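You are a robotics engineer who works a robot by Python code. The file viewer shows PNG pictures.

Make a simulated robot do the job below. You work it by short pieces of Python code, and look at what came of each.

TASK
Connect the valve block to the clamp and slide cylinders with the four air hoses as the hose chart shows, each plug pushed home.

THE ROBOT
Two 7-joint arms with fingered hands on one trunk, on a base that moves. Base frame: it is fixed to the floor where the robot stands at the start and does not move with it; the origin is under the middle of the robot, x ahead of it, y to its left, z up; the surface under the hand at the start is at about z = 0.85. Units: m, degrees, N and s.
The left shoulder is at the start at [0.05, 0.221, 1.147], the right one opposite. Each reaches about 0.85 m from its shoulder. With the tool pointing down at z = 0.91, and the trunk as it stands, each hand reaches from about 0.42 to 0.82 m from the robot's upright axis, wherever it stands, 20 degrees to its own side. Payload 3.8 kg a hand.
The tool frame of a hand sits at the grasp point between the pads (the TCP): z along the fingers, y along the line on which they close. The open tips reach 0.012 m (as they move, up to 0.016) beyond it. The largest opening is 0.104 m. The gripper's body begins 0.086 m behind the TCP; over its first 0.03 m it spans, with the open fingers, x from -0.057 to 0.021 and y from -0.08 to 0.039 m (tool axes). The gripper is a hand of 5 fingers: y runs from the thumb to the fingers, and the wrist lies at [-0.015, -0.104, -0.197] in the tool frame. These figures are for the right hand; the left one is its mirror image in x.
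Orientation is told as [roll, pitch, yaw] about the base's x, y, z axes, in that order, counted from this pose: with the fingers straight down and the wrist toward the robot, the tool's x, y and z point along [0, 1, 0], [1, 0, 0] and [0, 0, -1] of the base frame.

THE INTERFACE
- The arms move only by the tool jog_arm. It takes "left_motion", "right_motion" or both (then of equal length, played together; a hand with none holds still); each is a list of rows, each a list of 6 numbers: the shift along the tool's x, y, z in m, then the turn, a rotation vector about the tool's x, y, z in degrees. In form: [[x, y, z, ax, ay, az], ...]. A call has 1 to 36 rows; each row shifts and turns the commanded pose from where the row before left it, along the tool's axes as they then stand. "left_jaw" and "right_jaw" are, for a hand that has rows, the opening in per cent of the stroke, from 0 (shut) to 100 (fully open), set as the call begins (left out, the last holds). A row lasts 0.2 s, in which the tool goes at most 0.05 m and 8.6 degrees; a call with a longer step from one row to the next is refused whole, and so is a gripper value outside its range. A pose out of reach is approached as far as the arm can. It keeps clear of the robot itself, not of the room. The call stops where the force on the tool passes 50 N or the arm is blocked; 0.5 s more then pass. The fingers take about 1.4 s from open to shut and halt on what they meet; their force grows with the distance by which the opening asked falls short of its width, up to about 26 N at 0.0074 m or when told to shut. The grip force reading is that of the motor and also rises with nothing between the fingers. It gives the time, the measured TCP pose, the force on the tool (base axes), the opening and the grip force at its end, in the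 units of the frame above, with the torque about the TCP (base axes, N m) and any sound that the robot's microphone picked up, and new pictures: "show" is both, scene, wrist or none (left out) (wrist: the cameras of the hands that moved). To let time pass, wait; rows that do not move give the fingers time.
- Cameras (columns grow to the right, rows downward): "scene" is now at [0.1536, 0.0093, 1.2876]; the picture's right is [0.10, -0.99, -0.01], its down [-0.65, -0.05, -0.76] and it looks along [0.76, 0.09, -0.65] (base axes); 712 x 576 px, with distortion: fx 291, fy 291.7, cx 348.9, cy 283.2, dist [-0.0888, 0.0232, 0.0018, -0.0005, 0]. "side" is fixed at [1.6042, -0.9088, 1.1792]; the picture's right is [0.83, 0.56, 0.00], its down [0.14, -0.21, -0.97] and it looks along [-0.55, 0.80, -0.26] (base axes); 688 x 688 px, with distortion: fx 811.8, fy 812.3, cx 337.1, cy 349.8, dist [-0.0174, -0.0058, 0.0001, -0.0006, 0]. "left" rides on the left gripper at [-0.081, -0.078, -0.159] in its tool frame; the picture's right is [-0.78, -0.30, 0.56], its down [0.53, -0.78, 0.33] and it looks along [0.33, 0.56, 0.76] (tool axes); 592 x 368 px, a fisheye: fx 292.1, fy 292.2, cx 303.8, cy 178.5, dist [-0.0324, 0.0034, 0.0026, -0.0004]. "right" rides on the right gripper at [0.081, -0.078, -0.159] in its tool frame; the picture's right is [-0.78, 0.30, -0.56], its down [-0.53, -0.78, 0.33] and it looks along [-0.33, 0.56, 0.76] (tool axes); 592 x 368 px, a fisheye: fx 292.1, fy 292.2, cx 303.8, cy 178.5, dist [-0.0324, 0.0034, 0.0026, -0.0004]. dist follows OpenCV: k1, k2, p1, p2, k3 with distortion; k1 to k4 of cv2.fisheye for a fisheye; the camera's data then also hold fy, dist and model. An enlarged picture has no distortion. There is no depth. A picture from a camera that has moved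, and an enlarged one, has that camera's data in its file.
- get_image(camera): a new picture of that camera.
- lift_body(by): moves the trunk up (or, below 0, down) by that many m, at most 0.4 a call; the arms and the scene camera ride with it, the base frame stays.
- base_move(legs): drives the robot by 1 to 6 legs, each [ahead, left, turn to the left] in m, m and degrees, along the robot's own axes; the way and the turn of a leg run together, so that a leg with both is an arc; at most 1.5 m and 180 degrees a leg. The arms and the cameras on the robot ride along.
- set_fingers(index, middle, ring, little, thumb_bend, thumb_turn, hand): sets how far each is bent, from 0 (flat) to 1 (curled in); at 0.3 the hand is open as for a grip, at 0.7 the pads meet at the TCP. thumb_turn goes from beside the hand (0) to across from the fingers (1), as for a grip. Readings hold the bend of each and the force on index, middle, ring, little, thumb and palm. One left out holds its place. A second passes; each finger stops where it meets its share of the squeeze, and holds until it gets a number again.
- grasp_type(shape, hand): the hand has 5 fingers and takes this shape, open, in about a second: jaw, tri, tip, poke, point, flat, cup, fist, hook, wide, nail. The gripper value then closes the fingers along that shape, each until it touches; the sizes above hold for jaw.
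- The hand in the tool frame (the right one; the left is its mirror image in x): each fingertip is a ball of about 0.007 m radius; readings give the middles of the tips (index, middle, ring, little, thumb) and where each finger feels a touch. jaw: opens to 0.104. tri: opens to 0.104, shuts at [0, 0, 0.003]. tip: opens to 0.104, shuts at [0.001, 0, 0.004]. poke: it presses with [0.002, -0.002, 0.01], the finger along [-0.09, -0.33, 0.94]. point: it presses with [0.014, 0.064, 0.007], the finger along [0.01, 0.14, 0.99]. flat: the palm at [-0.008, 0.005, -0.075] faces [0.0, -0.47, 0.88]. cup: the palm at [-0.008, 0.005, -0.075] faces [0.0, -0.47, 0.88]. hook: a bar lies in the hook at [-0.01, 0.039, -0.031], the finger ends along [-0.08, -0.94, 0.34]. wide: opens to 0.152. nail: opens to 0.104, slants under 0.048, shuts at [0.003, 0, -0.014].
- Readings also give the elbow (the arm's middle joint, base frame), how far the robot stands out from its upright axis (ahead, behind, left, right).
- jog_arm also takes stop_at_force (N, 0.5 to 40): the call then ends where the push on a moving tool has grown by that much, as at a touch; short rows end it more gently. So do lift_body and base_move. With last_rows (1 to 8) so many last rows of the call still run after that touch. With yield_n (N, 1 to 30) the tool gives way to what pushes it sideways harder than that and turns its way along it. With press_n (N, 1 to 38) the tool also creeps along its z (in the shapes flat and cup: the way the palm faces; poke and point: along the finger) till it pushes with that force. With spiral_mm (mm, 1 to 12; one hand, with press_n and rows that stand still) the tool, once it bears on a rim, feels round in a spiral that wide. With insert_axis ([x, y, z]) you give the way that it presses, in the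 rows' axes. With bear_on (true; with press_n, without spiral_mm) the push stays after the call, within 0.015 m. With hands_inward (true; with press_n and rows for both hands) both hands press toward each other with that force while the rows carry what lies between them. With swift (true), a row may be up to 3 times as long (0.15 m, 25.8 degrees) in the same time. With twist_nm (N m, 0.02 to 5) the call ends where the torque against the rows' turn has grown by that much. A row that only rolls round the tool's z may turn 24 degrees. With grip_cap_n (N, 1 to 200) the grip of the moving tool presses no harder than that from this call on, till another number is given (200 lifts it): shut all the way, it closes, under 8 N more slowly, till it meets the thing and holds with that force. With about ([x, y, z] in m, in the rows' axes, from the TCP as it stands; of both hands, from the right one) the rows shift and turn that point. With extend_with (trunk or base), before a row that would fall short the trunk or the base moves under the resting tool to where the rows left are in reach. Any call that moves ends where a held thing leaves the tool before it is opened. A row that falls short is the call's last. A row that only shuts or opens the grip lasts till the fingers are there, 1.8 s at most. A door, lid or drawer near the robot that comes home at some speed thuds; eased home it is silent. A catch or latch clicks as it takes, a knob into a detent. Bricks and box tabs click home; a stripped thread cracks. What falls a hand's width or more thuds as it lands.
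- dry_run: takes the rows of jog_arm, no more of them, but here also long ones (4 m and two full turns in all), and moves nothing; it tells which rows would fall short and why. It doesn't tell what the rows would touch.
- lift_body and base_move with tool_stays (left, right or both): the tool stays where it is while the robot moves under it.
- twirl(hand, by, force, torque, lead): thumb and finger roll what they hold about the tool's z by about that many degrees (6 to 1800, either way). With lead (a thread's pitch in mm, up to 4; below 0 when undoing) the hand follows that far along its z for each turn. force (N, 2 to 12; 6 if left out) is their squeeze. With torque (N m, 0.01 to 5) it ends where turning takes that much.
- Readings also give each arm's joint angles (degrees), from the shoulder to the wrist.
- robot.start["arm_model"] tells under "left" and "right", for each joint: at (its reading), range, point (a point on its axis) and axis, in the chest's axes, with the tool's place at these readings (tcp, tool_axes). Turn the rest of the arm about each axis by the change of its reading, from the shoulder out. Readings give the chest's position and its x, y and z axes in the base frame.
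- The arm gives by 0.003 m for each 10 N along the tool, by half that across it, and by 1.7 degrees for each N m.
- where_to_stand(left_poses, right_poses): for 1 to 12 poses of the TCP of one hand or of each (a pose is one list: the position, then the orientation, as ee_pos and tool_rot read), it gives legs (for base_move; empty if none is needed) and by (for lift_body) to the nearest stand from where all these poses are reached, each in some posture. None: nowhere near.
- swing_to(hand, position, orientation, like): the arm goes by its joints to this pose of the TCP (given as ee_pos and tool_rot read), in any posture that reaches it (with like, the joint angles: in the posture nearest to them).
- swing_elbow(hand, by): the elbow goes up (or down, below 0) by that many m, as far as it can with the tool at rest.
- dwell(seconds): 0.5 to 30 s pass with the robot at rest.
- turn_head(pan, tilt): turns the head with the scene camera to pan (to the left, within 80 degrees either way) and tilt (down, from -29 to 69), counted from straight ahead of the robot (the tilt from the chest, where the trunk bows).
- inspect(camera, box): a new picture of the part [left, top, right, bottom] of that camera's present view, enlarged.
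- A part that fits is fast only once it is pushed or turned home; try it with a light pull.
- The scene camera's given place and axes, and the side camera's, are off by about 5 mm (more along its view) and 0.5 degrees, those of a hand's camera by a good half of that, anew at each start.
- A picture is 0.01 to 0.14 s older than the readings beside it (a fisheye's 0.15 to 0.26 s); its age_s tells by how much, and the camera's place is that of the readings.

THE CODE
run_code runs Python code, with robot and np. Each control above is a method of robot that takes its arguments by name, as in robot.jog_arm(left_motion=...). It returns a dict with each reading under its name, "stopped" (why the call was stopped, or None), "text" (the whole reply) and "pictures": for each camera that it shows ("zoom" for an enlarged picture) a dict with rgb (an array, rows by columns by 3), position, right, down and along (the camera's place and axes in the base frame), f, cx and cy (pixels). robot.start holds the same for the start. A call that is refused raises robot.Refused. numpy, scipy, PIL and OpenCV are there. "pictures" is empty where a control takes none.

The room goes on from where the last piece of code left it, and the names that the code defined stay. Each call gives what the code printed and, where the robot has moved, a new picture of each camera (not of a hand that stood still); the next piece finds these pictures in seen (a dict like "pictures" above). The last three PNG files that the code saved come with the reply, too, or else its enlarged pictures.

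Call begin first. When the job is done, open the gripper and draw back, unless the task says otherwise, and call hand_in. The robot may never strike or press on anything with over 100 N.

Request:
begin()

```text
The code runs in /workdir/runs/start0.
time: 0.0
left_ee_pos: [0.4552, 0.1416, 0.975]
left_tool_rot: [0.0, 0.0, -0.1]
left_ft_force: [0.4, 0.7, -0.1]
left_moment: [-0.02, -0.03, 0.0]
left_opening: 0.1036
left_grasp_force: 0.1
left_shape: jaw
left_bend: [0.3, 0.3, 0.3, 0.3, 0.3, 0.97]
left_finger forces: [0.1, 0.1, 0.0, 0.1, 0.0, 0.0]
left_fingertips: [[-0.0067, 0.0575, 0.003], [0.0112, 0.0586, 0.0041], [0.0281, 0.0603, 0.0004], [0.0429, 0.0569, -0.0192], [0.0, -0.059, 0.0025]]
left_joint angles: [40.8, 27.8, -24.7, 131.9, 25.2, -113.3, 39.6]
left_elbow: [0.218, 0.3491, 0.9378]
right_ee_pos: [0.5156, -0.2522, 1.0735]
right_tool_rot: [0.0, -0.1, 0.0]
right_ft_force: [0.0, 0.0, -0.3]
right_moment: [-0.01, 0.0, -0.01]
right_opening: 0.1036
right_grasp_force: 0.1
right_shape: jaw
right_bend: [0.3, 0.3, 0.3, 0.3, 0.3, 0.97]
right_finger forces: [0.1, 0.1, 0.0, 0.0, 0.0, 0.1]
right_fingertips: [[0.0057, 0.0578, 0.0028], [-0.0114, 0.059, 0.004], [-0.0281, 0.0589, 0.0003], [-0.0438, 0.0573, -0.0194], [0.0006, -0.0592, 0.0022]]
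right_joint angles: [-13.0, 125.3, 30.7, 115.2, 94.3, -53.7, 49.6]
right_elbow: [0.1384, -0.4486, 1.3058]
trunk travel left (down, up): [-0.225, 0.231]
robot x, y, heading: [-0.0023, 0.002, 0.0]
stands out: [0.591, 0.316, 0.414, 0.531]
chest position: [0.0106, 0.0003, 1.1521]
chest axes: [[0.99, 0.0, -0.1411], [0.0, 1.0, 0.0], [0.1411, 0.0, 0.99]]
head pan, tilt: [5.8, 32.3]
at 0 s; pictures: scene, right, left, side
```

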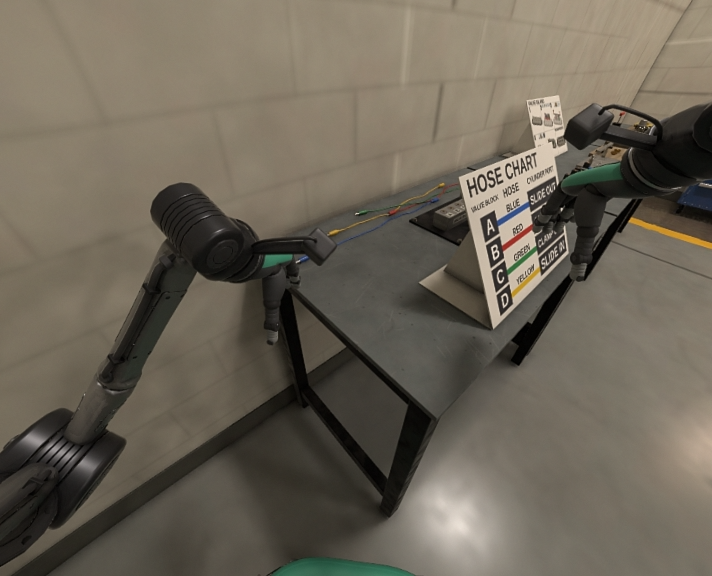

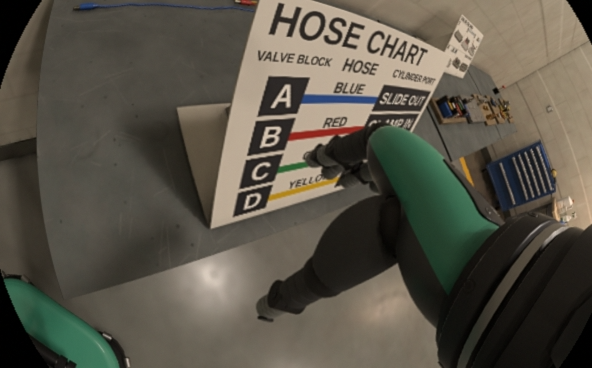

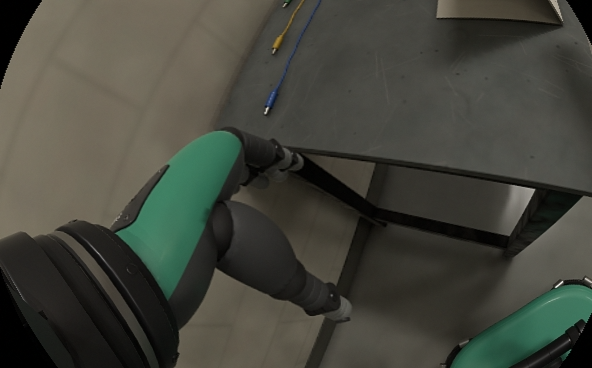

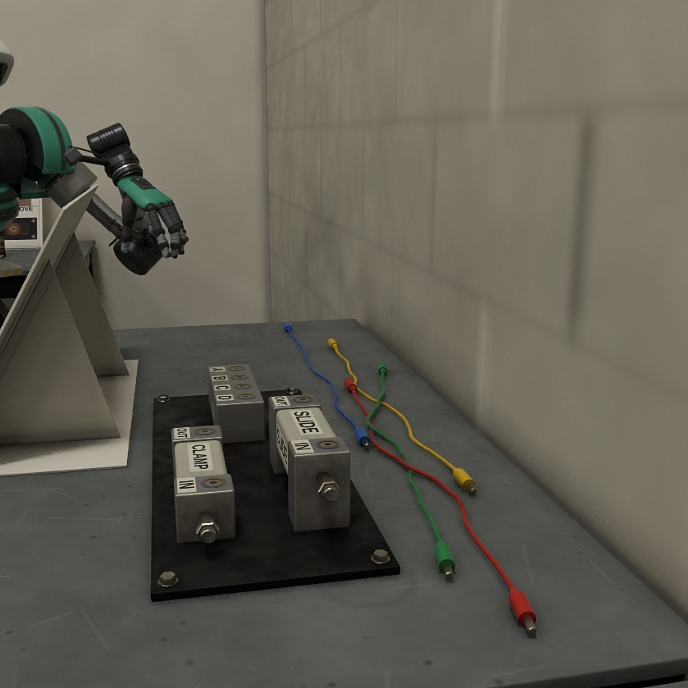

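```python
import numpy as np, cv2
from PIL import Image
print(robot.start.keys())
for k,v in robot.start['pictures'].items():
    print(k, {a:b for a,b in v.items() if a!='rgb'})
print(robot.start['arm_model'])
r=robot.inspect(camera='scene', box=[430,80,630,340])
print(r['text'])
r=robot.inspect(camera='side', box=[130,340,410,620])
print(r['text'])
r=robot.inspect(camera='side', box=[260,300,600,660])
```

```text
dict_keys(['stopped', 'text', 'time', 'left_ee_pos', 'left_tool_rot', 'left_ft_force', 'left_moment', 'left_opening', 'left_grasp_force', 'left_shape', 'left_bend', 'left_finger forces', 'left_fingertips', 'left_joint angles', 'left_elbow', 'right_ee_pos', 'right_tool_rot', 'right_ft_force', 'right_moment', 'right_opening', 'right_grasp_force', 'right_shape', 'right_bend', 'right_finger forces', 'right_fingertips', 'right_joint angles', 'right_elbow', 'trunk travel left (down, up)', 'robot x, y, heading', 'stands out', 'chest position', 'chest axes', 'head pan, tilt', 'pictures', 'arm_model'])
scene {'position': array([0.1536, 0.0093, 1.2876]), 'right': array([ 0.1   , -0.9949, -0.0143]), 'down': array([-0.6452, -0.0539, -0.7621]), 'along': array([ 0.7575,  0.0854, -0.6473]), 'f': 291.0, 'cx': 348.9, 'cy': 283.2, 'fy': 291.7, 'dist': array([-0.0888,  0.0232,  0.0018, -0.0005,  0.    ]), 'model': 'radial', 'age_s': 0.036}
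right {'position': array([ 0.4358, -0.1711,  1.2324]), 'right': array([ 0.2956, -0.7757,  0.5575]), 'down': array([-0.7774, -0.5346, -0.3314]), 'along': array([ 0.5551, -0.3354, -0.7611]), 'f': 292.1, 'cx': 303.8, 'cy': 178.5, 'fy': 292.2, 'dist': array([-0.0324,  0.0034,  0.0026, -0.0004]), 'model': 'fisheye', 'age_s': 0.244}
left {'position': array([0.3777, 0.0601, 1.1329]), 'right': array([-0.2975, -0.7756, -0.5567]), 'down': array([-0.7757,  0.5363, -0.3327]), 'along': array([ 0.5566,  0.3328, -0.7612]), 'f': 292.1, 'cx': 303.8, 'cy': 178.5, 'fy': 292.2, 'dist': array([-0.0324,  0.0034,  0.0026, -0.0004]), 'model': 'fisheye', 'age_s': 0.158}
side {'position': array([ 1.6042, -0.9088,  1.1792]), 'right': array([0.8258, 0.564 , 0.    ]), 'down': array([ 0.1449, -0.2122, -0.9664]), 'along': array([-0.545 ,  0.7981, -0.257 ]), 'f': 811.8, 'cx': 337.1, 'cy': 349.8, 'fy': 812.3, 'dist': array([-0.0174, -0.0058,  0.0001, -0.0006,  0.    ]), 'model': 'radial', 'age_s': 0.051}
{'left': {'at': [40.83, 27.78, -24.65, 131.94, 25.22, -113.27, 39.59], 'range': [[-66.0, 170.0], [-23.0, 147.0], [-147.0, 147.0], [2.0, 144.0], [-164.0, 164.0], [-115.0, 115.0], [-172.0, 172.0]], 'point': [[0.0397, 0.1521, 0.0002], [0.0397, 0.2211, 0.0002], [0.0904, 0.262, -0.0584], [0.2328, 0.3463, -0.182], [0.2846, 0.2878, -0.106], [0.3335, 0.1571, 0.068], [0.3725, 0.1571, 0.0292]], 'axis': [[0.0, -1.0, 0.0], [0.7565, 0.0, 0.654], [-0.5787, -0.466, 0.6693], [-0.0385, -0.8042, -0.5932], [-0.2193, 0.5859, -0.7801], [-0.4503, -0.7701, -0.4518], [-0.7085, 0.0003, 0.7057]], 'slides': [False, False, False, False, False, False, False], 'tcp': [0.4648, 0.142, -0.1126], 'tool_axes': [[0.0009, 1.0, 0.0004], [0.99, -0.0009, 0.1412], [0.1412, 0.0003, -0.99]]}, 'right': {'at': [-13.01, 125.34, 30.69, 115.17, 94.26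, -53.72, 49.62], 'range': [[-66.0, 170.0], [-23.0, 147.0], [-147.0, 147.0], [2.0, 144.0], [-164.0, 164.0], [-115.0, 115.0], [-172.0, 172.0]], 'point': [[0.0397, -0.152, 0.0002], [0.0397, -0.2211, 0.0002], [0.0511, -0.2925, 0.0496], [0.1052, -0.4505, 0.1711], [0.2031, -0.4042, 0.1839], [0.3788, -0.2672, 0.1733], [0.4178, -0.2672, 0.1345]], 'axis': [[0.0, -1.0, 0.0], [-0.9744, 0.0, 0.2248], [0.1301, -0.8157, 0.5637], [-0.3396, 0.4975, 0.7982], [0.7878, 0.6141, -0.0475], [0.5377, -0.6479, 0.5396], [0.7084, 0.0001, -0.7058]], 'slides': [False, False, False, False, False, False, False], 'tcp': [0.51, -0.2522, -0.0072], 'tool_axes': [[0.0001, 1.0, 0.0002], [0.99, -0.0001, 0.141], [0.141, 0.0001, -0.99]]}}
2.04 times; it has an f, cx and cy of its own
2.45 times; it has an f, cx and cy of its own
at 0 s; pictures: 002_zoom.png, 003_zoom.png, 004_zoom.png
```

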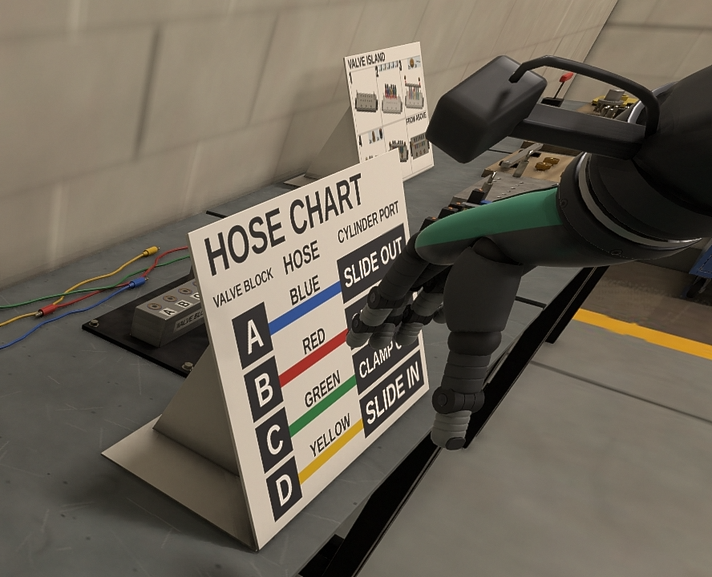

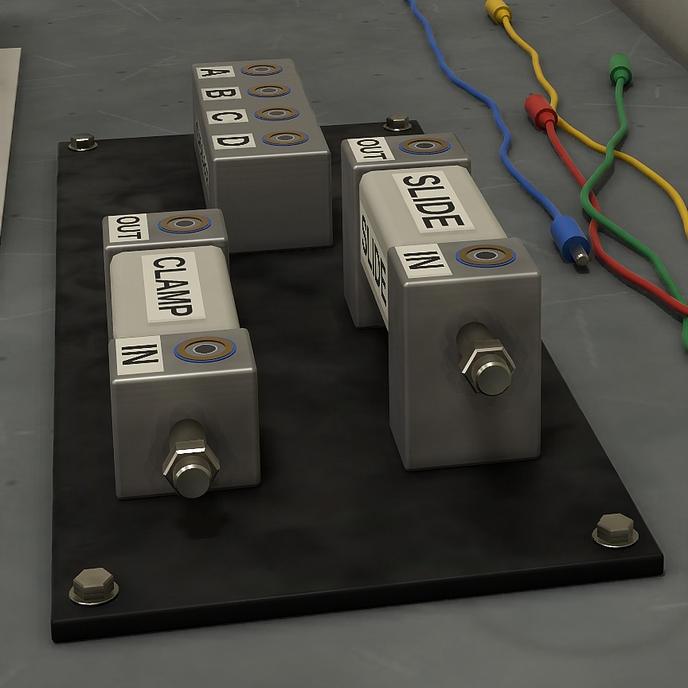

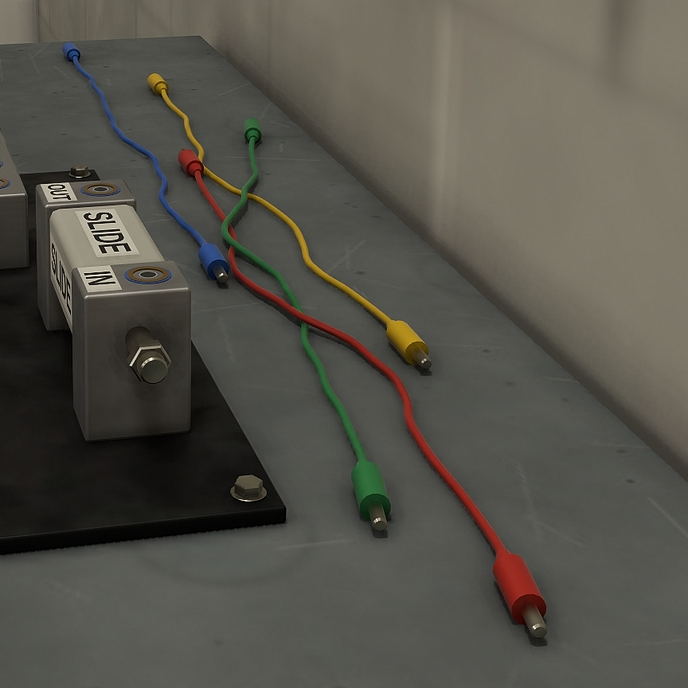

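```python
np.set_printoptions(precision=4, suppress=True)
def ray(p,u,v):
    f=p['f']; fy=p.get('fy',f) or f
    K=np.array([[f,0,p['cx']],[0,fy,p['cy']],[0,0,1.]])
    pt=np.array([[[u,v]]],float)
    m=p.get('model'); d=p.get('dist')
    if m=='fisheye':
        x,y=cv2.fisheye.undistortPoints(pt,K,np.array(d,float).reshape(4,1))[0,0]
    elif d is not None and np.any(np.array(d)!=0):
        x,y=cv2.undistortPointsIter(pt,K,np.array(d,float),None,None,(3,100,1e-9))[0,0]
    else:
        x=(u-p['cx'])/f; y=(v-p['cy'])/fy
    dr=x*np.array(p['right'])+y*np.array(p['down'])+np.array(p['along'])
    return np.array(p['position'],float), dr/np.linalg.norm(dr)
def onz(p,u,v,z):
    o,d=ray(p,u,v); return o+d*(z-o[2])/d[2]
def proj(p,X):
    X=np.atleast_2d(np.array(X,float))-np.array(p['position'])
    c=np.stack([X@np.array(p['right']),X@np.array(p['down']),X@np.array(p['along'])],1)
    f=p['f']; fy=p.get('fy',f) or f
    K=np.array([[f,0,p['cx']],[0,fy,p['cy']],[0,0,1.]])
    m=p.get('model'); d=p.get('dist')
    if m=='fisheye':
        uv,_=cv2.fisheye.projectPoints(c.reshape(-1,1,3),np.zeros(3),np.zeros(3),K,np.array(d,float).reshape(4,1))
    else:
        uv,_=cv2.projectPoints(c.reshape(-1,1,3),np.zeros(3),np.zeros(3),K,np.array(d if d is not None else np.zeros(5),float))
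    return uv.reshape(-1,2).squeeze()
def tri(rays):
    A=np.zeros((3,3)); b=np.zeros(3)
    for o,d in rays:
        M=np.eye(3)-np.outer(d,d); A+=M; b+=M@o
    X=np.linalg.solve(A,b)
    return X,[float(np.linalg.norm(np.cross(X-o,d))) for o,d in rays]
S=robot.start['pictures']
sd=S['side']; sc=S['scene']
for n,(u,v) in dict(plateNL=(152,600),plateNR=(399,573),plateFL=(153,397),tableFarR=(355,320),tableFar2=(120,329),tableNearR=(688,650),tn=(560,686),blue1=(288,328),blue2=(364,441),yel1=(333,343),yel2=(465,482),gr1=(383,370),gr2=(446,560),red1=(350,385),red2=(522,610),stand1=(127,467),stand2=(138,360)).items():
    print(n,onz(sd,u,v,0.85))
for n,(u,v) in dict(corner=(437,418),backcorner=(285,280),stand_a=(418,283),stand_b=(493,330),edge=(575,272),plate=(410,221), blue=(303,260)).items():
    print(n,onz(sc,u,v,0.85))
print(tri([ray(sd,288,328),ray(S['left'],271,100)]))
print(tri([ray(sd,333,343),ray(S['left'],278,42),ray(sc,334,233)]))
print(tri([ray(sd,364,441),ray(sc,434,199)]))
```

```text
plateNL [ 1.1958 -0.5509  0.85  ]
plateNR [ 1.3259 -0.416   0.85  ]
plateFL [ 0.8432 -0.2174  0.85  ]
tableFarR [0.8135 0.3072 0.85  ]
tableFar2 [0.513  0.0163 0.85  ]
tableNearR [ 1.534  -0.3937  0.85  ]
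tn [ 1.4759 -0.4764  0.85  ]
blue1 [0.751  0.1878 0.85  ]
blue2 [ 1.1527 -0.1946  0.85  ]
yel1 [0.8763 0.1453 0.85  ]
yel2 [ 1.2935 -0.2316  0.85  ]
gr1 [1.0247 0.0573 0.85  ]
gr2 [ 1.347  -0.3776  0.85  ]
red1 [ 1.0253 -0.03    0.85  ]
red2 [ 1.4245 -0.4106  0.85  ]
stand1 [ 0.9916 -0.3931  0.85  ]
stand2 [ 0.6919 -0.1052  0.85  ]
corner [ 0.3625 -0.0984  0.85  ]
backcorner [0.6648 0.2195 0.85  ]
stand_a [ 0.6799 -0.0931  0.85  ]
stand_b [ 0.5481 -0.231   0.85  ]
edge [ 0.7579 -0.4976  0.85  ]
plate [ 0.9794 -0.0931  0.85  ]
blue [0.7477 0.1944 0.85  ]
(array([0.7523, 0.1871, 0.8511]), [0.0009244768775625949, 0.000924476877562765])
(array([0.8852, 0.1313, 0.8536]), [0.0009178652216254498, 0.0020576355837498075, 0.002210810315715537])
(array([ 1.1512, -0.1904,  0.8495]), [0.0014720463297339826, 0.001472046329734042])
at 0 s; pictures: none, as the robot has not moved
```

```python
def save(p,name,scale=1):
    im=Image.fromarray(p['rgb'] if isinstance(p,dict) else p)
    if scale!=1: im=im.resize((int(im.width*scale),int(im.height*scale)),Image.LANCZOS)
    im.save(name)
r=robot.turn_head(pan=-60,tilt=35); h1=r['pictures']['scene']; save(h1,'h1.png')
r=robot.turn_head(pan=-80,tilt=60); h2=r['pictures']['scene']; save(h2,'h2.png')
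r=robot.turn_head(pan=0,tilt=69); h3=r['pictures']['scene']; save(h3,'h3.png')
r=robot.turn_head(pan=-20,tilt=25); h4=r['pictures']['scene']
print(r['text'])
```

```text
time: 6.5
left_ee_pos: [0.4551, 0.1416, 0.975]
left_tool_rot: [0.0, 0.0, -0.1]
left_ft_force: [-0.1, -0.1, -0.4]
left_moment: [-0.01, 0.0, 0.04]
left_opening: 0.1036
left_grasp_force: 0.1
left_shape: jaw
left_bend: [0.3, 0.3, 0.3, 0.3, 0.3, 0.97]
left_finger forces: [0.0, 0.1, 0.0, 0.0, 0.0, 0.1]
left_fingertips: [[-0.0067, 0.0575, 0.003], [0.0112, 0.0586, 0.0041], [0.0281, 0.0603, 0.0004], [0.0429, 0.0569, -0.0192], [0.0, -0.059, 0.0025]]
left_joint angles: [40.8, 27.8, -24.7, 131.9, 25.2, -113.3, 39.6]
left_elbow: [0.218, 0.3491, 0.9378]
right_ee_pos: [0.5155, -0.2522, 1.0735]
right_tool_rot: [0.0, -0.1, 0.0]
right_ft_force: [0.0, 0.4, 0.2]
right_moment: [0.0, 0.03, -0.01]
right_opening: 0.1036
right_grasp_force: 0.0
right_shape: jaw
right_bend: [0.3, 0.3, 0.3, 0.3, 0.3, 0.97]
right_finger forces: [0.0, 0.0, 0.1, 0.0, 0.0, 0.1]
right_fingertips: [[0.0057, 0.0578, 0.0028], [-0.0114, 0.059, 0.004], [-0.0281, 0.0589, 0.0003], [-0.0438, 0.0573, -0.0194], [0.0006, -0.0592, 0.0022]]
right_joint angles: [-13.0, 125.3, 30.7, 115.2, 94.3, -53.7, 49.6]
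right_elbow: [0.1384, -0.4486, 1.3058]
trunk travel left (down, up): [-0.225, 0.231]
robot x, y, heading: [-0.0023, 0.002, 0.0]
stands out: [0.591, 0.316, 0.414, 0.531]
chest position: [0.0106, 0.0002, 1.1521]
chest axes: [[0.99, 0.0, -0.141], [0.0, 1.0, 0.0], [0.141, 0.0, 0.99]]
head pan, tilt: [-20.0, 25.0]
at 6 s; pictures: scene, side, h1.png, h2.png, h3.png
```

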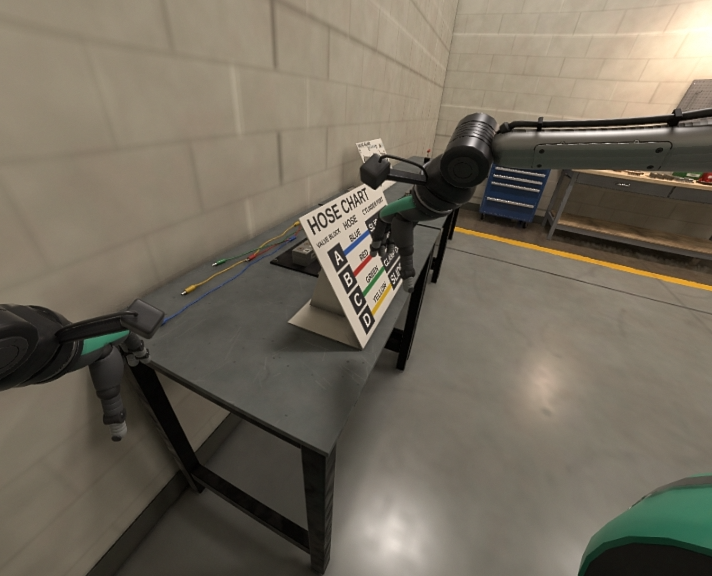

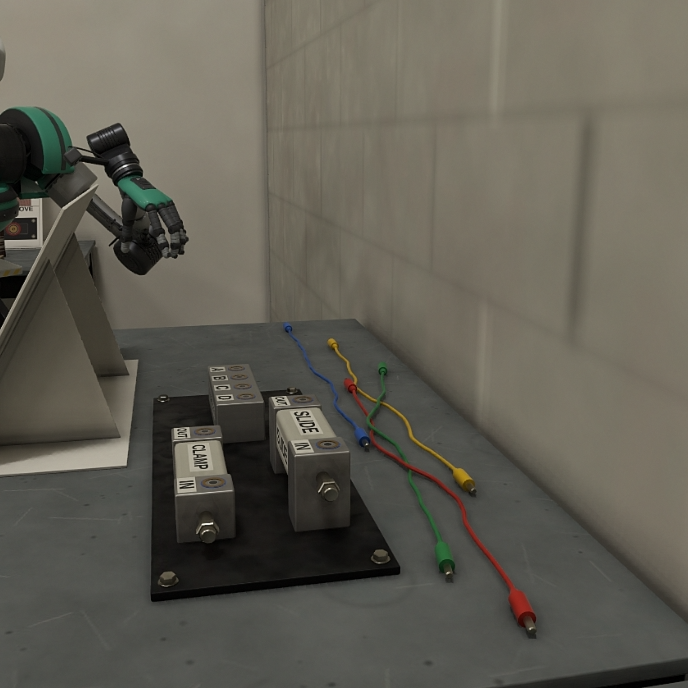

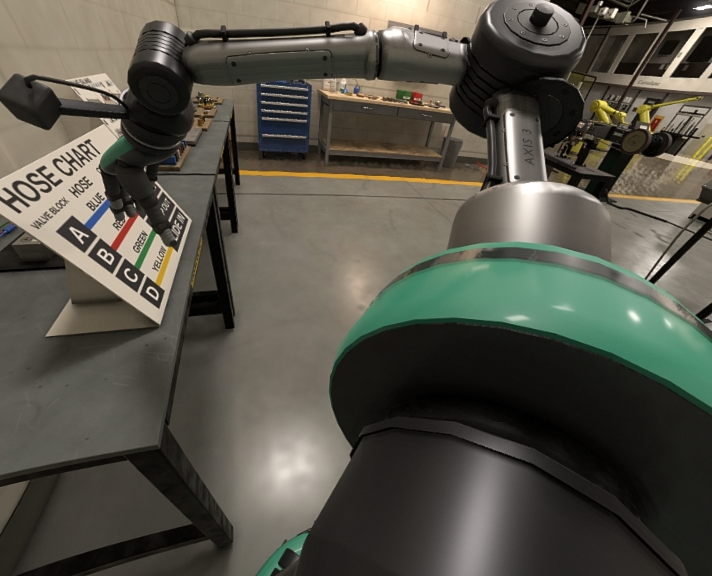

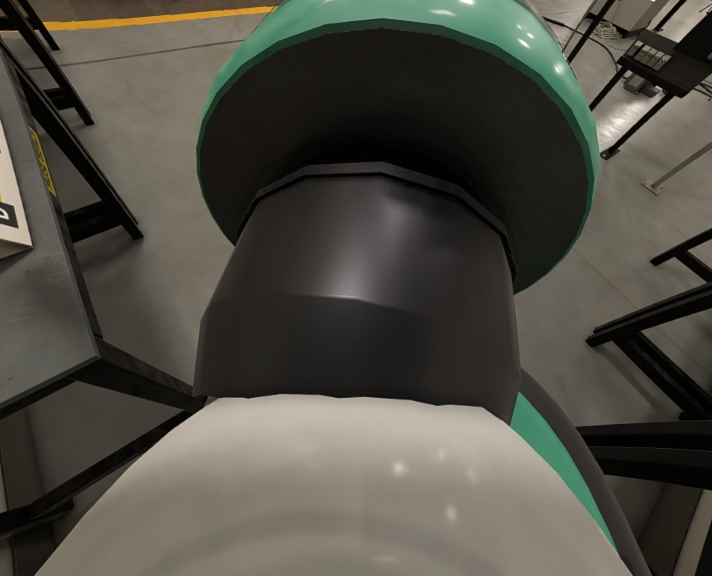

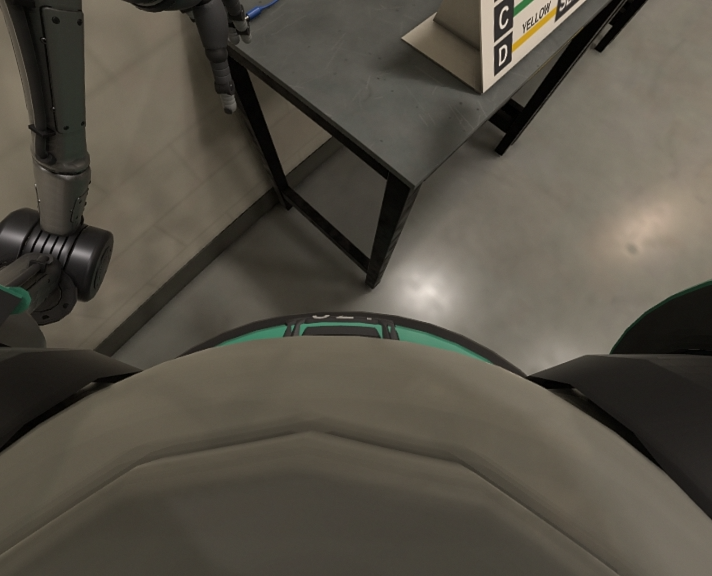

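```python
O=np.array([0.3625,-0.0984,0]); ang=np.radians(-43.4)
U=np.array([np.cos(ang),np.sin(ang),0]); W=np.array([-np.sin(ang),np.cos(ang),0]); Z=np.array([0,0,1.])
RT=np.stack([U,W,Z],1)
def T(X): return (np.array(X)-O)@RT
def B(x): return RT@np.array(x,float)+O
for n,p,uv in [('legL',h3,(372,288)),('legR',h3,(503,154)),('legback',h3,(288,208)),('wall',h3,(200,295)),('wall2',h3,(330,155)),('other1',h2,(590,342)),('other2',h2,(653,262)),('other3',h2,(655,192)),('other4',h2,(605,157)),('legR2',h2,(138,238)),('legR3',h1,(228,327))]:
    X=onz(p,*uv,0); print(n,X,T(X))
print('robot',T([0,0,0]))
X,e=tri([ray(h4,299,217),ray(sd,97,183)]); print(T(X),e)
X,e=tri([ray(h4,299,217),ray(S['scene'],458,177),ray(S['right'],262,-5)]); print(T(X),e)
X,e=tri([ray(sd,97,183),ray(S['scene'],551,142),ray(S['right'],449,55)]); print(T(X),e)
X,e=tri([ray(S['scene'],551,142),ray(S['right'],449,55)]); print(T(X),e)
X,e=tri([ray(S['scene'],493,330),ray(S['right'],211,228)]); print(T(X),e)
print(T(robot.start['left_ee_pos']),T(robot.start['right_ee_pos']))
r=robot.inspect(camera='side', box=[0,150,200,480])
```

```text
legL [ 0.3831 -0.101   0.    ] [0.0167 0.0123 0.    ]
legR [ 1.0872 -0.7927  0.    ] [ 1.0036 -0.0066  0.    ]
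legback [0.7691 0.288  0.    ] [0.0299 0.5601 0.    ]
wall [0.3514 0.6621 0.    ] [-0.5306  0.5449  0.    ]
wall2 [1.0622 0.0946 0.    ] [0.3757 0.621  0.    ]
other1 [-1.3268 -0.7593  0.    ] [-0.7733 -1.6409  0.    ]
other2 [-2.031  -1.4897  0.    ] [-0.7831 -2.6554  0.    ]
other3 [-2.4117 -2.3372  0.    ] [-0.4774 -3.5328  0.    ]
other4 [-2.0307 -2.657   0.    ] [ 0.0192 -3.5034  0.    ]
legR2 [ 1.1076 -0.7688  0.    ] [1.0019 0.0249 0.    ]
legR3 [ 1.1258 -0.7649  0.    ] [1.0126 0.0402 0.    ]
robot [-0.331  -0.1776  0.    ]
[0.2354 0.1809 1.113 ] [0.0012235880725311706, 0.001223588072531328]
[0.241  0.1857 1.1072] [0.003981259096359655, 0.0018585445147550619, 0.0032997891880742272]
[0.6497 0.1872 1.1166] [0.027980829957854374, 0.016920128917035895, 0.011073182254857565]
[0.6    0.1612 1.1186] [0.0025753967821143995, 0.0025753967821141185]
[0.241  0.0345 0.8355] [9.66459483758592e-05, 9.664594837582009e-05]
[-0.0975  0.2381  0.975 ] [ 0.2169 -0.0066  1.0735]
at 6 s; pictures: 010_zoom.png
```

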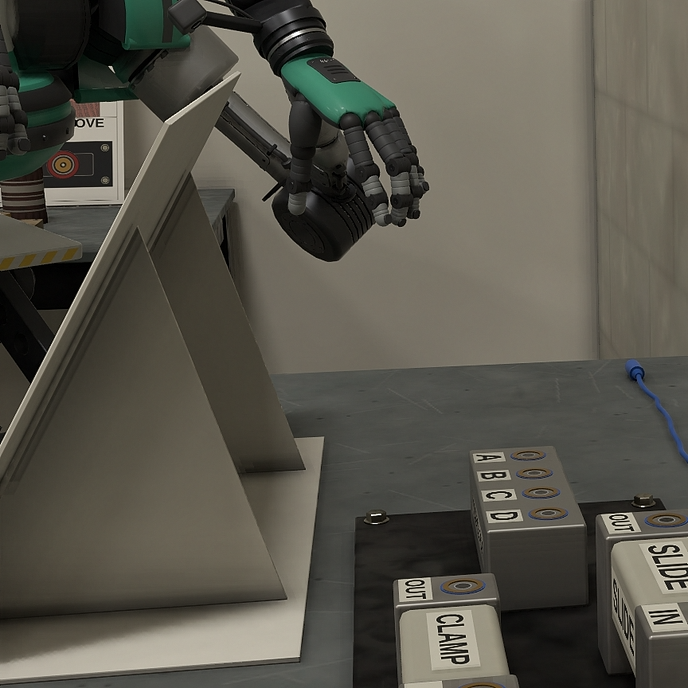

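```python
last=None
def brief(r,hands=('left','right')):
    global last
    last=r
    print('t',r['time'],'stopped',r['stopped'])
    for h in hands:
        print(' ',h,'T',T(r[h+'_ee_pos']),'rot',r[h+'_tool_rot'],'F',r[h+'_ft_force'],'op',r[h+'_opening'],'gf',r[h+'_grasp_force'],'q',r[h+'_joint angles'],'elbT',T(r[h+'_elbow']))
    x,y,hd=r['robot x, y, heading']; print('  base T',T([x,y,0])[:2],hd,'chest',T(r['chest position']),'trunk',r['trunk travel left (down, up)'])
def leg_to(u,w,heading=None,r=None):
    r=r or last
    x,y,hd=r['robot x, y, heading']
    d=B([u,w,0])[:2]-np.array([x,y]); a=np.radians(hd)
    return [float(d[0]*np.cos(a)+d[1]*np.sin(a)),float(-d[0]*np.sin(a)+d[1]*np.cos(a)),0.0]
r=robot.lift_body(by=0.22); brief(r); print(r['stands out'], r['chest axes'])
r=robot.base_move(legs=[leg_to(-0.2,-0.58)]); brief(r)
r=robot.base_move(legs=[leg_to(0.62,-0.58),[0,0,46.6]]); brief(r)
r=robot.turn_head(pan=0,tilt=35); print(r['text'])
```

```text
t 9.8 stopped None
  left T [-0.0968  0.2385  1.1938] rot [0.2, 0.2, -0.1] F [0.0, 0.5, 0.6] op 0.1036 gf 0.0 q [33.9, 23.5, -23.9, 123.4, 21.4, -109.3, 34.0] elbT [-0.4197  0.1879  1.1624]
  right T [ 0.217  -0.0075  1.2914] rot [0.0, 0.3, 0.1] F [0.1, -0.1, 0.8] op 0.1036 gf 0.1 q [-28.1, 131.6, 31.9, 106.4, 97.6, -48.9, 46.6] elbT [ 0.0568 -0.4035  1.5439]
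  base T [-0.334  -0.1777] 0.0 chest [-0.3531 -0.1983  1.3749] trunk [-0.445, 0.011]
[0.592, 0.316, 0.395, 0.509] [[1.0, 0.0, -0.001], [0.0, 1.0, 0.0], [0.001, 0.0, 1.0]]
t 13.5 stopped None
  left T [ 0.041  -0.1644  1.1937] rot [0.0, 0.2, -0.3] F [0.1, -0.6, -0.2] op 0.1036 gf 0.2 q [34.2, 23.5, -23.8, 123.4, 21.5, -109.5, 34.0] elbT [-0.2822 -0.2152  1.1635]
  right T [ 0.3529 -0.4123  1.2929] rot [0.0, 0.2, -0.3] F [-0.2, 0.4, -0.3] op 0.1036 gf 0.0 q [-28.0, 131.6, 32.0, 106.4, 97.7, -49.0, 46.5] elbT [ 0.1922 -0.8082  1.5441]
  base T [-0.1934 -0.5817] -0.3 chest [-0.2169 -0.6007  1.3745] trunk [-0.445, 0.012]
t 20.7 stopped None
  left T [ 0.4672 -0.1215  1.195 ] rot [0.0, 0.1, 47.0] F [0.0, 0.1, -0.3] op 0.1036 gf 0.0 q [34.1, 23.5, -23.7, 123.4, 21.5, -109.4, 34.0] elbT [ 0.2832 -0.392   1.1668]
  right T [ 0.8596 -0.0566  1.2931] rot [-0.1, 0.2, 47.1] F [1.1, 0.7, 1.1] op 0.1036 gf 0.1 q [-28.0, 131.7, 32.0, 106.3, 97.7, -49.1, 46.5] elbT [ 1.0414 -0.4406  1.5475]
  base T [ 0.6139 -0.5739] 47.1 chest [ 0.6125 -0.6048  1.3753] trunk [-0.445, 0.012]
time: 21.9
left_ee_pos: [0.6188, -0.5081, 1.1952]
left_tool_rot: [0.0, 0.1, 47.0]
left_ft_force: [-0.7, 0.4, -0.3]
left_moment: [-0.04, -0.03, 0.03]
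left_opening: 0.1036
left_grasp_force: 0.1
left_shape: jaw
left_bend: [0.3, 0.3, 0.3, 0.3, 0.3, 0.97]
left_finger forces: [0.0, 0.1, 0.1, 0.1, 0.0, 0.1]
left_fingertips: [[-0.0067, 0.0575, 0.003], [0.0112, 0.0586, 0.0041], [0.0281, 0.0603, 0.0004], [0.0429, 0.0569, -0.0192], [0.0, -0.059, 0.0025]]
left_joint angles: [34.2, 23.5, -23.8, 123.4, 21.5, -109.5, 34.0]
left_elbow: [0.2977, -0.5781, 1.1647]
right_ee_pos: [0.9484, -0.7305, 1.2932]
right_tool_rot: [0.0, 0.2, 47.1]
right_ft_force: [0.9, 0.3, 0.2]
right_moment: [-0.01, 0.0, 0.03]
right_opening: 0.1036
right_grasp_force: 0.0
right_shape: jaw
right_bend: [0.3, 0.3, 0.3, 0.3, 0.3, 0.97]
right_finger forces: [0.0, 0.0, 0.0, 0.0, 0.0, 0.0]
right_fingertips: [[0.0057, 0.0578, 0.0028], [-0.0114, 0.059, 0.004], [-0.0281, 0.0589, 0.0003], [-0.0438, 0.0573, -0.0194], [0.0006, -0.0592, 0.0022]]
right_joint angles: [-28.0, 131.6, 32.0, 106.4, 97.7, -49.0, 46.5]
right_elbow: [0.8153, -1.1324, 1.543]
trunk travel left (down, up): [-0.445, 0.012]
robot x, y, heading: [0.4142, -0.9372, 47.1]
stands out: [0.591, 0.383, 0.395, 0.509]
chest position: [0.3921, -0.9591, 1.3753]
chest axes: [[0.6797, 0.7335, -0.0009], [-0.7335, 0.6797, -0.0001], [0.0005, 0.0007, 1.0]]
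head pan, tilt: [0.0, 35.0]
at 22 s; pictures: scene, right, left, side
```

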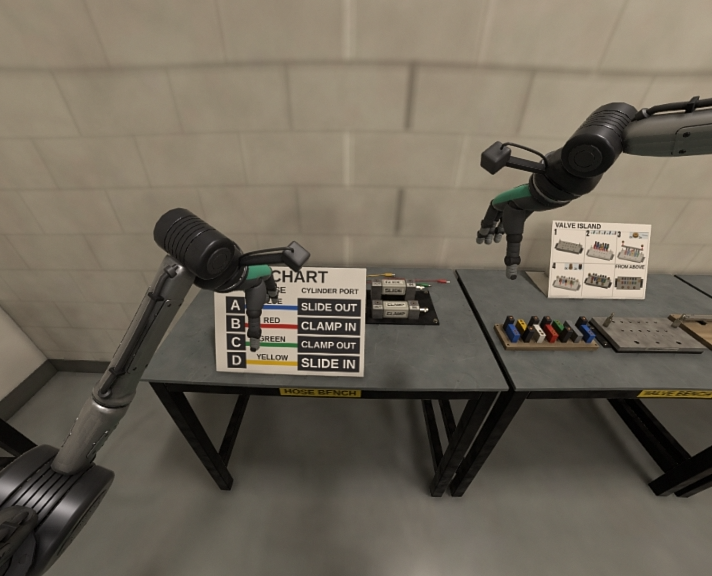

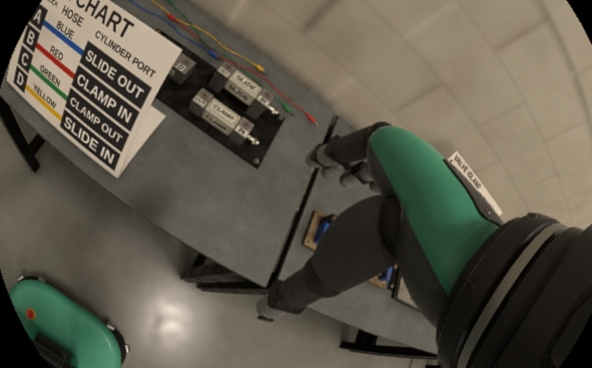

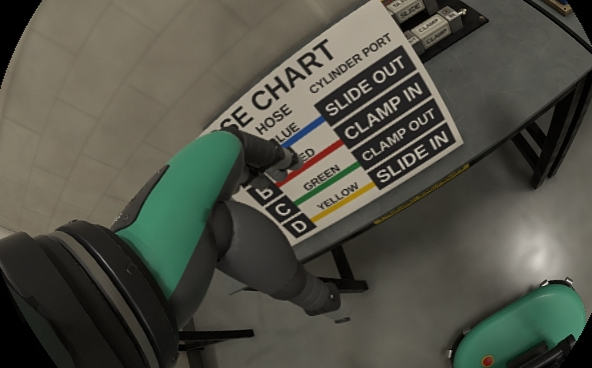

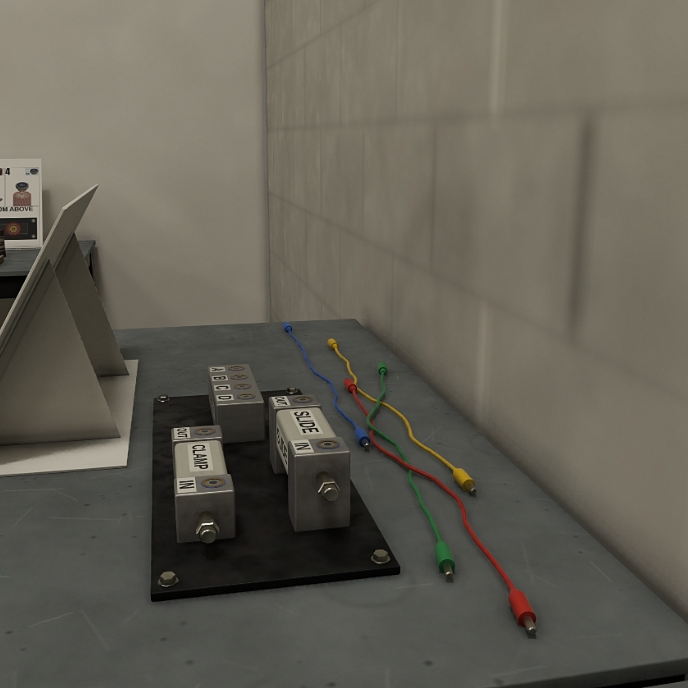

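```python
from scipy.spatial.transform import Rotation as Rot
R0=np.array([[0,1,0],[1,0,0],[0,0,-1.]]).T
def rot2R(rpy): return Rot.from_euler('xyz',rpy,degrees=True).as_matrix()@R0
def R2rot(R): return Rot.from_matrix(R@R0.T).as_euler('xyz',degrees=True)
def pose(h,r=None):
    r=r or last
    return T(r[h+'_ee_pos']), RT.T@rot2R(r[h+'_tool_rot'])
def rows_between(p0,R0_,p1,R1,step=0.03,astep=6.0,n=None):
    rv=Rot.from_matrix(R0_.T@R1).as_rotvec()
    if n is None: n=max(1,int(np.ceil(max(np.linalg.norm(p1-p0)/step,np.degrees(np.linalg.norm(rv))/astep))))
    rows=[];R=R0_.copy(); dR=Rot.from_rotvec(rv/n).as_matrix()
    for i in range(n):
        rows.append([float(a) for a in list(R.T@(p1-p0)/n)+list(np.degrees(rv/n))]); R=R@dR
    return rows
def plan(h,wps,step=0.03,astep=6.0):
    p,R=pose(h); rows=[]
    for p1,R1 in wps:
        p1=p if p1 is None else np.array(p1,float); R1=R if R1 is None else R1
        rows+=rows_between(p,R,p1,R1,step,astep); p,R=p1,R1
    return rows
def go(h,wps,step=0.03,astep=6.0,jaw=None,quiet=False,**kw):
    global last
    rows=plan(h,wps,step,astep)
    while rows:
        a={h+'_motion':rows[:36]}; rows=rows[36:]
        if jaw is not None: a[h+'_jaw']=jaw
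        r=robot.jog_arm(**a,**kw); last=r
        if r['stopped']: break
    if not quiet: brief(r,(h,))
    return r
def dry(h,wps):
    rows=plan(h,wps,0.1,20)
    r=robot.dry_run(**{h+'_motion':rows}); return r
last=r
for shp in ['tri','tip','nail']:
    r=robot.grasp_type(shape=shp,hand='right'); last=r
    print(shp,r['right_bend'],r['right_fingertips'],r['right_opening'])
    for j in [30,14,0]:
        r=robot.jog_arm(right_motion=[[0]*6],right_jaw=j); last=r
        print('  ',j,r['right_bend'],r['right_fingertips'],r['right_opening'],r['right_grasp_force'])
        if j==14:
            a=robot.inspect(camera='scene',box=[460,160,570,270])['pictures']['zoom']['rgb']
            b=robot.get_image(camera='right')['pictures']['right']['rgb']
            a=cv2.resize(a,(int(a.shape[1]*736/a.shape[0]),736)); b=cv2.resize(b,None,fx=2,fy=2)
            save(np.hstack([a,b]),shp+'.png')
```

```text
tri [0.31, 0.3, 0.94, 0.93, 0.3, 0.97] [[0.008, 0.0579, 0.0024], [-0.0093, 0.0592, 0.0037], [-0.0256, -0.0076, -0.0533], [-0.0374, -0.009, -0.0553], [-0.0001, -0.0605, 0.0018]] 0.1022
   30 [0.58, 0.58, 0.95, 0.96, 0.57, 1.0] [[0.0097, 0.0215, 0.0026], [-0.0079, 0.0223, 0.0045], [-0.025, -0.0075, -0.0562], [-0.0355, -0.0086, -0.0613], [-0.001, -0.0227, 0.0028]] 0.0326 0.1
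   14 [0.66, 0.66, 0.95, 0.96, 0.64, 1.0] [[0.0085, 0.0129, 0.003], [-0.0074, 0.0132, 0.0035], [-0.025, -0.0075, -0.0562], [-0.036, -0.0074, -0.0623], [-0.0004, -0.0128, 0.002]] 0.015 0.1
   0 [0.71, 0.71, 0.97, 0.98, 0.7, 1.0] [[0.0098, 0.0036, 0.0031], [-0.0072, 0.0028, 0.0019], [-0.0249, -0.0066, -0.0584], [-0.0359, -0.0081, -0.064], [0.0014, -0.0011, 0.0006]] 0.0 25.8
tip [0.32, 0.92, 0.96, 0.97, 0.34, 0.98] [[0.002, 0.0572, 0.0029], [-0.009, -0.0039, -0.0458], [-0.0238, -0.007, -0.0572], [-0.036, -0.0082, -0.0627], [-0.0006, -0.0535, 0.0031]] 0.0921
   30 [0.58, 0.93, 0.95, 0.96, 0.58, 1.0] [[-0.0009, 0.0215, 0.0037], [-0.0091, -0.003, -0.0479], [-0.0258, -0.0066, -0.0557], [-0.0361, -0.0075, -0.062], [-0.0002, -0.0217, 0.0021]] 0.0297 0.0
   14 [0.72, 0.94, 0.96, 0.98, 0.65, 1.0] [[0.0027, 0.0047, 0.0004], [-0.0079, -0.0031, -0.0494], [-0.025, -0.0077, -0.0573], [-0.036, -0.0077, -0.0637], [0.0008, -0.008, 0.0014]] 0.0138 0.2
   0 [0.7, 0.94, 0.97, 0.98, 0.7, 1.0] [[0.001, 0.0033, 0.0042], [-0.0084, -0.0027, -0.0503], [-0.0247, -0.0067, -0.0573], [-0.036, -0.0077, -0.0637], [-0.0013, -0.005, 0.0027]] 0.0 26.0
nail [0.35, 0.93, 0.96, 0.97, 0.34, 0.98] [[-0.0004, 0.049, 0.0054], [-0.0086, -0.0035, -0.0464], [-0.0246, -0.0069, -0.0565], [-0.0369, -0.0078, -0.0627], [-0.0005, -0.0569, 0.0019]] 0.0943
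   30 [0.7, 0.93, 0.95, 0.96, 0.5, 1.0] [[0.0012, 0.0235, -0.0134], [-0.0089, -0.0046, -0.0464], [-0.0249, -0.0068, -0.0543], [-0.036, -0.0091, -0.0622], [0.0017, -0.0231, -0.0157]] 0.0313 0.1
   14 [0.73, 0.93, 0.95, 0.96, 0.5, 1.0] [[0.0033, 0.0145, -0.0137], [-0.0089, -0.0046, -0.0464], [-0.0249, -0.0068, -0.0543], [-0.0369, -0.0073, -0.0618], [0.0031, -0.0152, -0.0149]] 0.0138 0.0
   0 [0.76, 0.93, 0.95, 0.96, 0.51, 1.0] [[0.0041, 0.004, -0.014], [-0.0089, -0.0046, -0.0464], [-0.0249, -0.0068, -0.0543], [-0.0359, -0.0083, -0.0625], [0.0021, -0.0068, -0.0147]] 0.0001 23.7
at 38 s; pictures: scene, right, side
```

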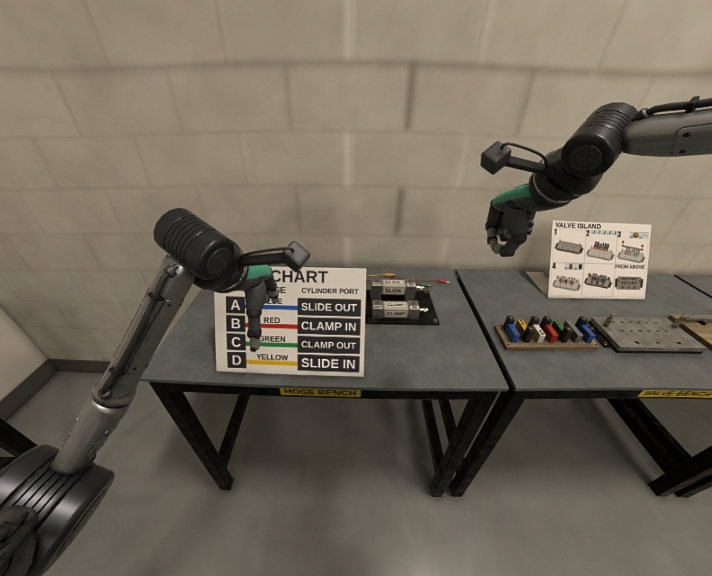

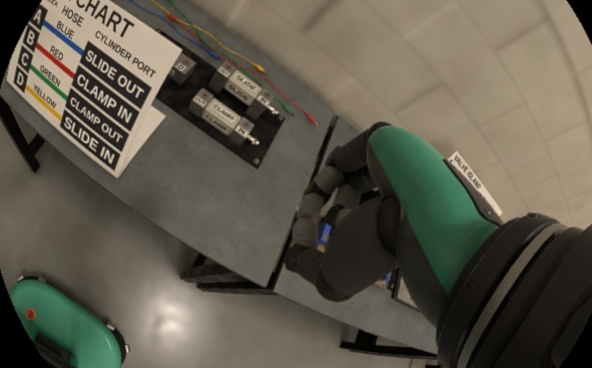

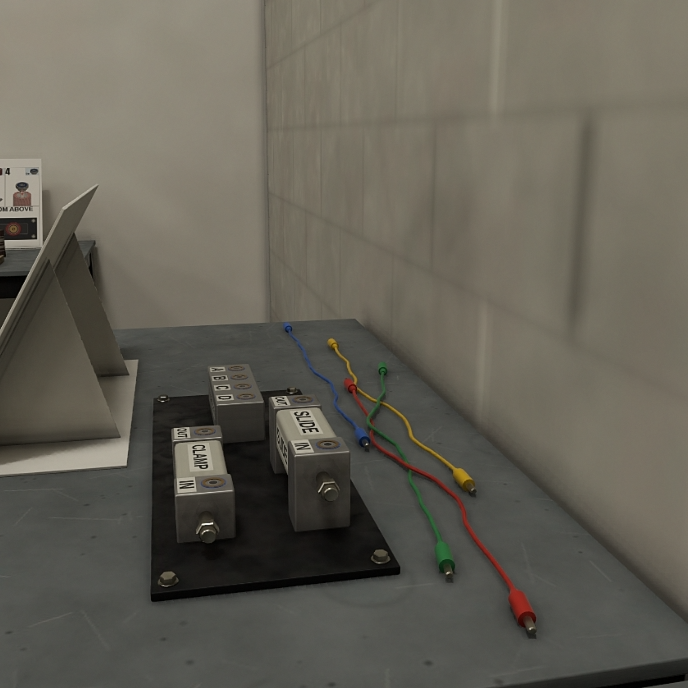

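```python
import os,time
print(os.getcwd(), sorted(os.listdir('.')))
```

```text
/workdir/runs/start0 ['.link', '.mark', '.new', '.shown', 'h1.png', 'h2.png', 'h3.png', 'nail.png', 'now.json', 'pics', 'printed.txt', 'tip.png', 'tri.png']
at 38 s; pictures: none, as the robot has not moved
```

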